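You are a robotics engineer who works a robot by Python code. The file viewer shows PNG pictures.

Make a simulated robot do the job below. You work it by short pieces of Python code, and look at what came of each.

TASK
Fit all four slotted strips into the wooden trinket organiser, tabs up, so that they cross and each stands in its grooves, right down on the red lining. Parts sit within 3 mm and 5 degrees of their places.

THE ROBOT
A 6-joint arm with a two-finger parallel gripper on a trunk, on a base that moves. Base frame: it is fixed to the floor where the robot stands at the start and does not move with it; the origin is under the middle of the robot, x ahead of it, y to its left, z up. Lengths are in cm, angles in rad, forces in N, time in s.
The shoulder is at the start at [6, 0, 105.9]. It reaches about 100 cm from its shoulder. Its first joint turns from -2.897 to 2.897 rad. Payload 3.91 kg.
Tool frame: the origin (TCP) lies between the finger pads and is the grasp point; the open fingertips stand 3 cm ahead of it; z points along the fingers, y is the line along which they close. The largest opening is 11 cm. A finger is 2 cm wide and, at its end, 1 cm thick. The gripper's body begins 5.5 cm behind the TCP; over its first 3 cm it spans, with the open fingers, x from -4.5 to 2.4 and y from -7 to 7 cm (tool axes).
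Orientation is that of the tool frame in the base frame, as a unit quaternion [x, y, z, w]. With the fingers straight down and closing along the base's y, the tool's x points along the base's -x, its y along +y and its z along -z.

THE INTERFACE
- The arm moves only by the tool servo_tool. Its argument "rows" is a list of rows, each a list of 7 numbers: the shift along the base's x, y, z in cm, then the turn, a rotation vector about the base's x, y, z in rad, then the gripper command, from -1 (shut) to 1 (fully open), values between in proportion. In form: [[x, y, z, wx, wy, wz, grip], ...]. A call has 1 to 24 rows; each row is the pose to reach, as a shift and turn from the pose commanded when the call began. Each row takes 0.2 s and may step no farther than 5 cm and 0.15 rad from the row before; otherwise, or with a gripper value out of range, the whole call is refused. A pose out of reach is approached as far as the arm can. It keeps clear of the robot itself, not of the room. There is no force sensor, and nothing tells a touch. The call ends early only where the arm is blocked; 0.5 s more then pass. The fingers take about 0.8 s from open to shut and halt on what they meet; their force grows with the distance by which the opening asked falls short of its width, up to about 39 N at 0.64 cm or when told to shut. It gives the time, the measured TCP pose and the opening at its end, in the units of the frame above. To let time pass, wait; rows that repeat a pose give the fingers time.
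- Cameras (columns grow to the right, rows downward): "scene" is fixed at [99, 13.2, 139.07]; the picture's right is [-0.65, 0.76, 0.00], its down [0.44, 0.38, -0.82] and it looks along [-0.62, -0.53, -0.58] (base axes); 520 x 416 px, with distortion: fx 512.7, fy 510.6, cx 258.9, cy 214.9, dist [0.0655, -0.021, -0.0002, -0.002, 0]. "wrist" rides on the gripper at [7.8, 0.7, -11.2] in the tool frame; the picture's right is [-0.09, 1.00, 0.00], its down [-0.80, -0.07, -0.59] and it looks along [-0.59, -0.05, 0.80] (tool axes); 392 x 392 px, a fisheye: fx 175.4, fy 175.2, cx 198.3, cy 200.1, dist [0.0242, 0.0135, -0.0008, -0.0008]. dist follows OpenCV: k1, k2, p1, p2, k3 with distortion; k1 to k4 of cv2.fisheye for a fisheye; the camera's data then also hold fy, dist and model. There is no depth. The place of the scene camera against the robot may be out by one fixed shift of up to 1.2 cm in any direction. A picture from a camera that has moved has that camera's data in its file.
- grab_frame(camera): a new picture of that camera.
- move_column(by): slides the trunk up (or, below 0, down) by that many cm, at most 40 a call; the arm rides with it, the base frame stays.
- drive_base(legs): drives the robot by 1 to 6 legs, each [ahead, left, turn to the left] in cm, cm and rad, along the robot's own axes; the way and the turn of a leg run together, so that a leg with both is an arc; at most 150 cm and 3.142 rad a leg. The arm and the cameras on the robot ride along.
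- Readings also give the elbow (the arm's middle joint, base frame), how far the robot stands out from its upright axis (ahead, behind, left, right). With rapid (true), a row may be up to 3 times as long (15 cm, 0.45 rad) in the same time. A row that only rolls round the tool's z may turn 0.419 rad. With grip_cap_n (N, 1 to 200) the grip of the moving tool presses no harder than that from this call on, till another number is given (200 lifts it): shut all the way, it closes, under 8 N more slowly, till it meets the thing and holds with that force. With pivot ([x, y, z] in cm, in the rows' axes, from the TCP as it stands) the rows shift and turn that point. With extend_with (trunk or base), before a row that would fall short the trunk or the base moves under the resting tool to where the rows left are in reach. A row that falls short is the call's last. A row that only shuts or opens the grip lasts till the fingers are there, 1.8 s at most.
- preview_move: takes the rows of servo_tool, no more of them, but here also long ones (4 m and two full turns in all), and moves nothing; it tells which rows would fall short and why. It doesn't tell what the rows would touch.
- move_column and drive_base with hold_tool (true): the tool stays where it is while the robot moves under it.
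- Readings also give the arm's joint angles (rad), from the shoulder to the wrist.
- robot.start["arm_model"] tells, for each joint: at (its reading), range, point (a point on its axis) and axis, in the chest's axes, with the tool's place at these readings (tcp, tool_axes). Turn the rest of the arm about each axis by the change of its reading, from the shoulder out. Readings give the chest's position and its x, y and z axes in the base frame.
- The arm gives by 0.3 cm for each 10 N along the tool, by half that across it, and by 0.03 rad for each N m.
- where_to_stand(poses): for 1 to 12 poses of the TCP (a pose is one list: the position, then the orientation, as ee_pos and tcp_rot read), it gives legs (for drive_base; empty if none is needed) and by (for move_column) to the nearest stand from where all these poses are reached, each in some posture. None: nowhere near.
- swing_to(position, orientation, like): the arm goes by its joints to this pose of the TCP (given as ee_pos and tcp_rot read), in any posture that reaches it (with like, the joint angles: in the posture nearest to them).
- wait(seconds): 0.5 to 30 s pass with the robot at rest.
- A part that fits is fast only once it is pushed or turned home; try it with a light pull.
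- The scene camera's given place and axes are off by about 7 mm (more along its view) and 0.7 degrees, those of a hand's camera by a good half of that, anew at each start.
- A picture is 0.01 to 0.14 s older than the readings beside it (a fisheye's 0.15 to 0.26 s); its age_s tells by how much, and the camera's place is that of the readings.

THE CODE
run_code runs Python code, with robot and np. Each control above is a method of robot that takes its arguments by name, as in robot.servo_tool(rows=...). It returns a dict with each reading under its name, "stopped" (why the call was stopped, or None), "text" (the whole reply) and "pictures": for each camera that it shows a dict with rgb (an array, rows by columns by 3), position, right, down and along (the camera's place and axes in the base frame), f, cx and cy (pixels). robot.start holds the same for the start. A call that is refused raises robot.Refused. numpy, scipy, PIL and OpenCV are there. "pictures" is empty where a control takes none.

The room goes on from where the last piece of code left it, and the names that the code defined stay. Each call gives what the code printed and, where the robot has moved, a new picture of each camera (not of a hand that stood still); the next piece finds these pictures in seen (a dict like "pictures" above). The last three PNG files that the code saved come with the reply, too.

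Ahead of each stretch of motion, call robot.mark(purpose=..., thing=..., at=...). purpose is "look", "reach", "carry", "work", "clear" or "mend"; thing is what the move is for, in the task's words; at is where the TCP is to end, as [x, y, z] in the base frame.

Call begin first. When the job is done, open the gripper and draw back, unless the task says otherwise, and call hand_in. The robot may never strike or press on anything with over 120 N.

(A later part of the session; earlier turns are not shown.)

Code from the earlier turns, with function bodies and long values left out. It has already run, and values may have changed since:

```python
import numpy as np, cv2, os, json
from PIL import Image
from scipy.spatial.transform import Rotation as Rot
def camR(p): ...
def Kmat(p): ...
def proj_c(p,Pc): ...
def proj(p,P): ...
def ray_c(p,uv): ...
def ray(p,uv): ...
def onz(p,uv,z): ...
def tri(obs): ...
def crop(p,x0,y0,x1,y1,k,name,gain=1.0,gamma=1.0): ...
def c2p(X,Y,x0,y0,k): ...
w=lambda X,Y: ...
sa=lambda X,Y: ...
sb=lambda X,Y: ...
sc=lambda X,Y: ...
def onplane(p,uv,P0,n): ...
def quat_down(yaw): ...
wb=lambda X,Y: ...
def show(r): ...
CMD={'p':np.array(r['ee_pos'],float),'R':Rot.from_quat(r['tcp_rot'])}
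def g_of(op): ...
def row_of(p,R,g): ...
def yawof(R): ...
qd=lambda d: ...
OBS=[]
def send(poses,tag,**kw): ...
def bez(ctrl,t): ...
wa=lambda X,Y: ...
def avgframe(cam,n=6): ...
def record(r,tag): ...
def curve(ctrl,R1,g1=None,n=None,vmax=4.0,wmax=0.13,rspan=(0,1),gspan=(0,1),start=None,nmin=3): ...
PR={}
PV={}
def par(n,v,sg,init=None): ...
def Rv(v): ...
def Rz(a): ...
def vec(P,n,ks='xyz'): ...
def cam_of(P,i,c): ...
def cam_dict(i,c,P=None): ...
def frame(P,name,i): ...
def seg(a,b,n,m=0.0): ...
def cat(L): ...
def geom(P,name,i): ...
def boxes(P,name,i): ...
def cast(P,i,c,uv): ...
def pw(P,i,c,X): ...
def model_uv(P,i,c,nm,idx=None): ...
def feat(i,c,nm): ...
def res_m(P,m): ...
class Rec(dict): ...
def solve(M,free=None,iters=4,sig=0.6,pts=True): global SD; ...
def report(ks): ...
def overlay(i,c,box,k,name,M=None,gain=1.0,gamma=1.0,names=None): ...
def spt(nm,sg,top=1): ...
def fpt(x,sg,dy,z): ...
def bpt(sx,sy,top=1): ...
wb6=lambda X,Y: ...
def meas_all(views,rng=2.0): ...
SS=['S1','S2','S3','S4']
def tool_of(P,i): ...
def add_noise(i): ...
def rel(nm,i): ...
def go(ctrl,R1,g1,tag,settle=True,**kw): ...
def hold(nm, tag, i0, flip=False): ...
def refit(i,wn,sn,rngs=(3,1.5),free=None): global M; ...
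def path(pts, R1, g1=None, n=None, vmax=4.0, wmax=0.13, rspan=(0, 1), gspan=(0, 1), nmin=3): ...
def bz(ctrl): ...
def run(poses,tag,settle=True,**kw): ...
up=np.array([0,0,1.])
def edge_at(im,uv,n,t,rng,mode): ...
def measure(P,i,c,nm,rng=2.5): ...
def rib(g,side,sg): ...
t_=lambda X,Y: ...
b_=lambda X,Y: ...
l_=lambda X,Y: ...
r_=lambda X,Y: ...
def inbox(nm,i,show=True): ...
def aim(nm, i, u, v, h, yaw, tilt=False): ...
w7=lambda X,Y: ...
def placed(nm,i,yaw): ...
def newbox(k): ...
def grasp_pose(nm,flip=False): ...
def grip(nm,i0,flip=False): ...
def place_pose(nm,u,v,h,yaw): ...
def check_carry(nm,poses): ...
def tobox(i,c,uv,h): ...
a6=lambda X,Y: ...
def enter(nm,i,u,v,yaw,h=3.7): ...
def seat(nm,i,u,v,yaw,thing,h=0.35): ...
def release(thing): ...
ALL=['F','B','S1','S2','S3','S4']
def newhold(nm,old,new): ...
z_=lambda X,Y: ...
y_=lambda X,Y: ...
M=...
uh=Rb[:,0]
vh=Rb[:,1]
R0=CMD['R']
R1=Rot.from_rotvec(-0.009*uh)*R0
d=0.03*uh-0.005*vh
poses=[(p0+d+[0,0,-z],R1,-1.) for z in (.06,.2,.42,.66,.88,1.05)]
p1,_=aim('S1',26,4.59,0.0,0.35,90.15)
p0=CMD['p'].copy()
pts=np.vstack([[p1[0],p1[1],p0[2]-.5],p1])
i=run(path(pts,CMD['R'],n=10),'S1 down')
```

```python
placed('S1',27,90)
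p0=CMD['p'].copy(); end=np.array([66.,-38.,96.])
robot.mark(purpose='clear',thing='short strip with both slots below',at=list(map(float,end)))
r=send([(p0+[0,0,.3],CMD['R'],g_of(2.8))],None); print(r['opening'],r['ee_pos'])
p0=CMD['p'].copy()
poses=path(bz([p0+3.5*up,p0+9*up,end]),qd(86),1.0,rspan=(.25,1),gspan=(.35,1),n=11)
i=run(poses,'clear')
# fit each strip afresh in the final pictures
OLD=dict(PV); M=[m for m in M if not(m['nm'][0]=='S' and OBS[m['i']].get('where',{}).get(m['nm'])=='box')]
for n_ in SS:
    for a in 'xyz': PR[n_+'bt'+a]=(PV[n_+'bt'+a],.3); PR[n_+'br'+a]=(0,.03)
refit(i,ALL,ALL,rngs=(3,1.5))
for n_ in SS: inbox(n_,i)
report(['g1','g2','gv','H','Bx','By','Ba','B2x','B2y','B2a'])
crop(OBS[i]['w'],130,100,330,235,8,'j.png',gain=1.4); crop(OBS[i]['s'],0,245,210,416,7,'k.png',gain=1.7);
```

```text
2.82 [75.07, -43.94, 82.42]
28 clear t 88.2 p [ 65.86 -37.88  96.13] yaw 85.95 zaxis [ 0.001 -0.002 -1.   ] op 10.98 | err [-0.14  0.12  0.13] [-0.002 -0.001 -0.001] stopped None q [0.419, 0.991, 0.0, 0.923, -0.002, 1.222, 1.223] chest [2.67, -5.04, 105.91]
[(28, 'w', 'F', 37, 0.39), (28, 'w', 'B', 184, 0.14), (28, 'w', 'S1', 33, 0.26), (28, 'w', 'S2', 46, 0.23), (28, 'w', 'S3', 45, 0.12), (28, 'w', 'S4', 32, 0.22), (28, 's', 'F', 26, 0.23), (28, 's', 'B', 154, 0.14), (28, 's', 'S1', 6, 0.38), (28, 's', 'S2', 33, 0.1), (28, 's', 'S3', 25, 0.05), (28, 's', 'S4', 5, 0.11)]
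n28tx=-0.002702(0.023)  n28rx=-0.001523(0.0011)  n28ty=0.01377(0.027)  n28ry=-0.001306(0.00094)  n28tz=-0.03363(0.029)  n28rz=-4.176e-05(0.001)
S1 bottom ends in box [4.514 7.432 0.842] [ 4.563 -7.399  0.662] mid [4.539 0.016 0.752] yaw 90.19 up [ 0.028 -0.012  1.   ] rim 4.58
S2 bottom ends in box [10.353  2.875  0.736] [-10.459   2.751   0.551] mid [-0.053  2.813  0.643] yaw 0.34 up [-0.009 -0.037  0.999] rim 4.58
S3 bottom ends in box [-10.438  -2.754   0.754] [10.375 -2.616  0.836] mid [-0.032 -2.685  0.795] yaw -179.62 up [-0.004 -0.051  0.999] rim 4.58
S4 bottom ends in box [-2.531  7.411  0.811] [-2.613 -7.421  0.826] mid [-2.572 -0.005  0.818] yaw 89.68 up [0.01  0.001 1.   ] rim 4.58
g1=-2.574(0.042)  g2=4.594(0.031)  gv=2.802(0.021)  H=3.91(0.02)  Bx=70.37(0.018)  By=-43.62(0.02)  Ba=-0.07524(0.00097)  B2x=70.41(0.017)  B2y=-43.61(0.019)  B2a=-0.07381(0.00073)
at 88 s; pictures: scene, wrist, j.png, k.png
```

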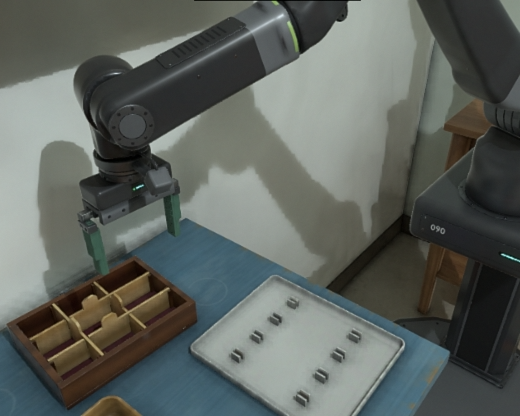

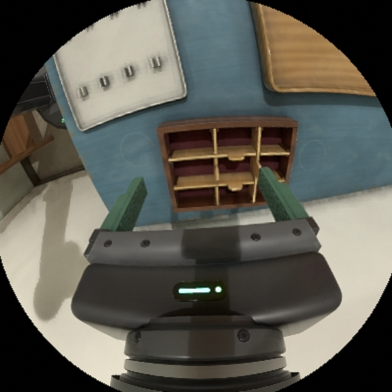

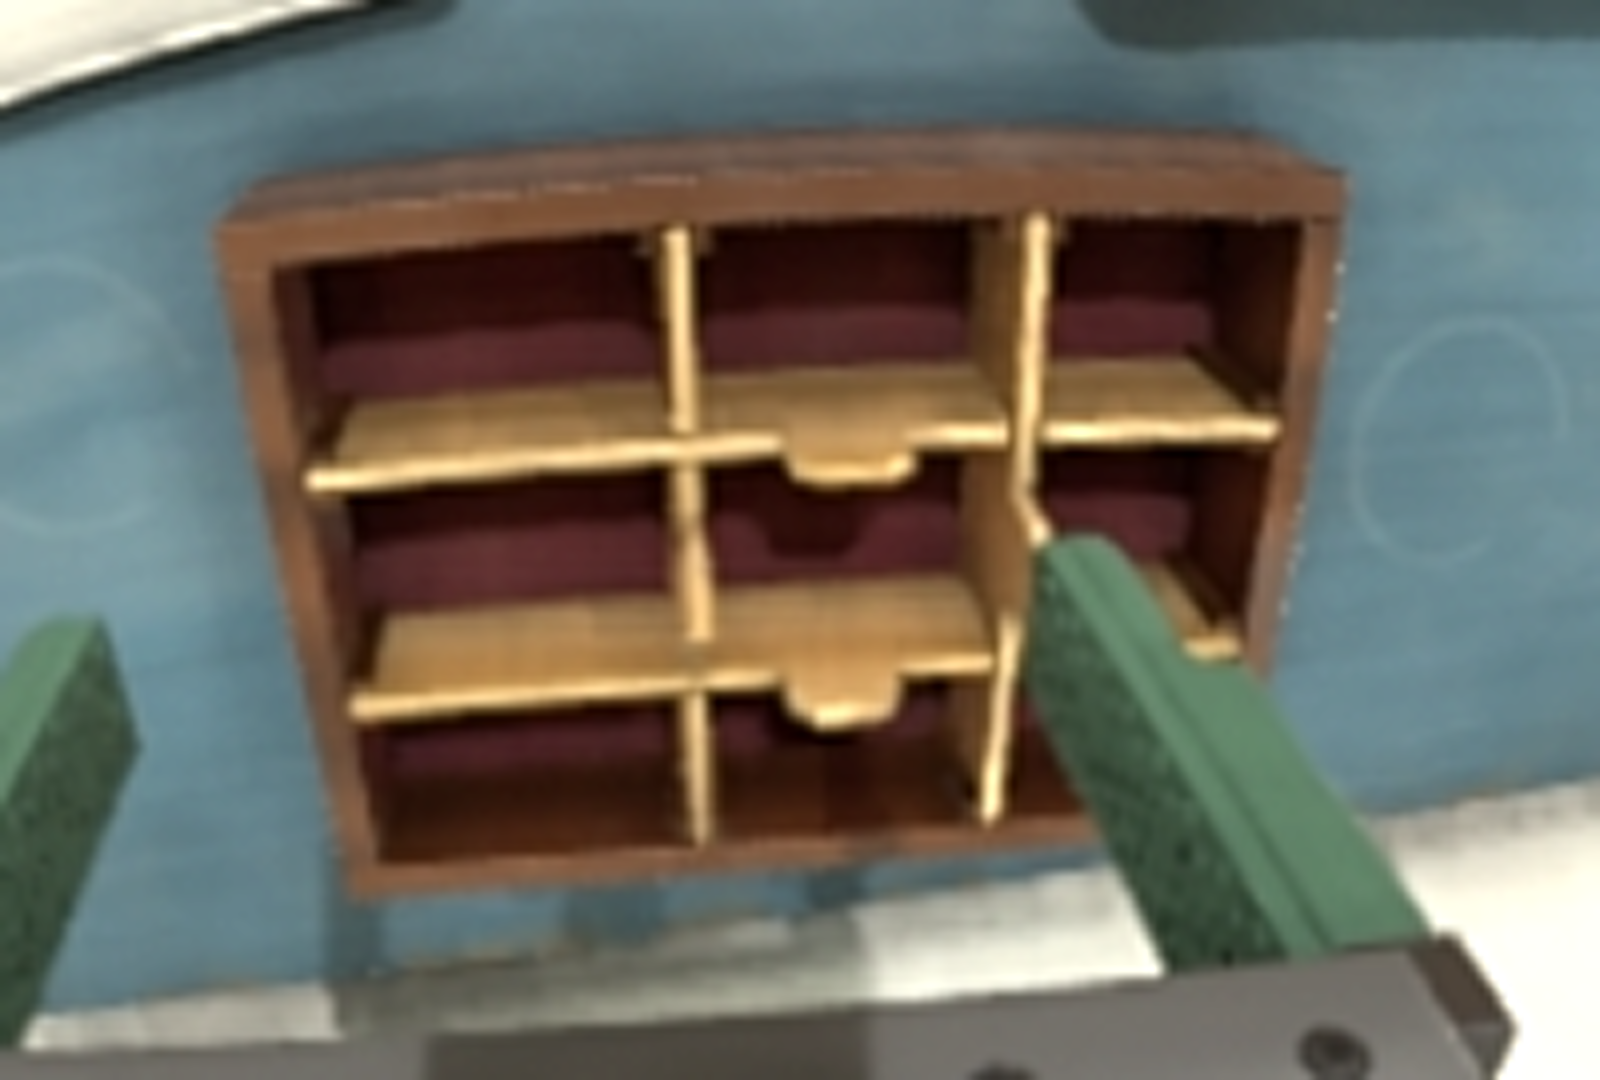

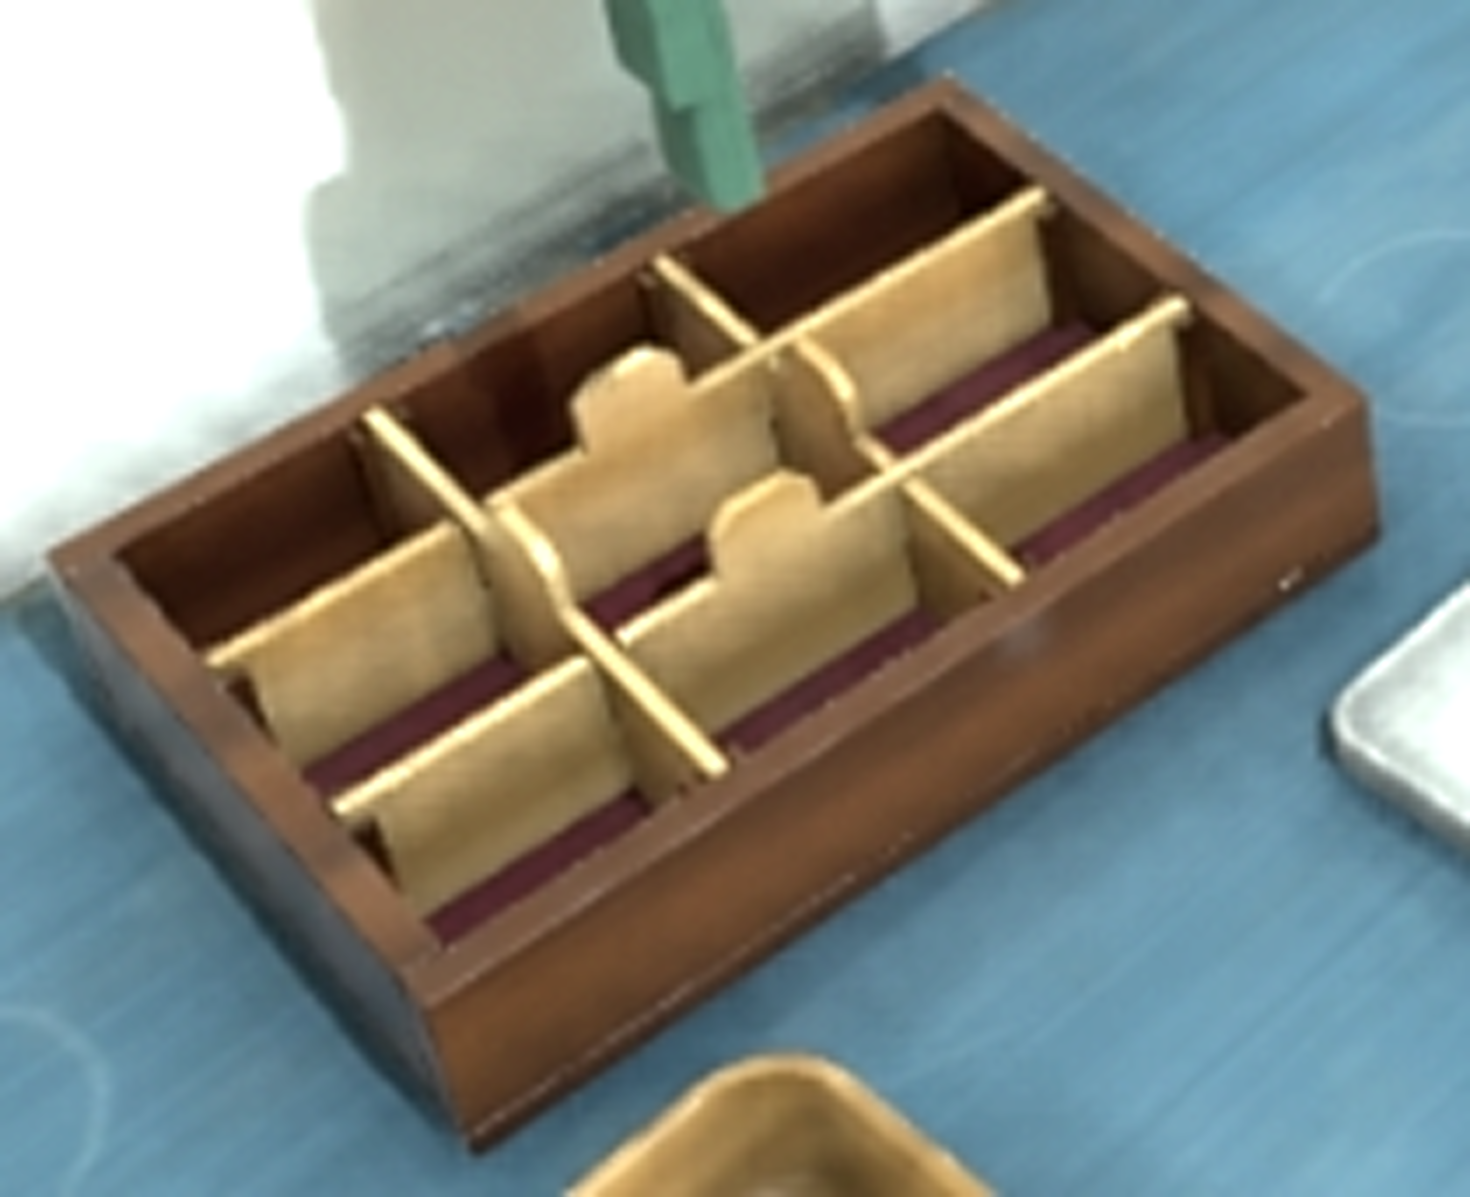

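Request:
hand_in()

```text
Handed in.
```

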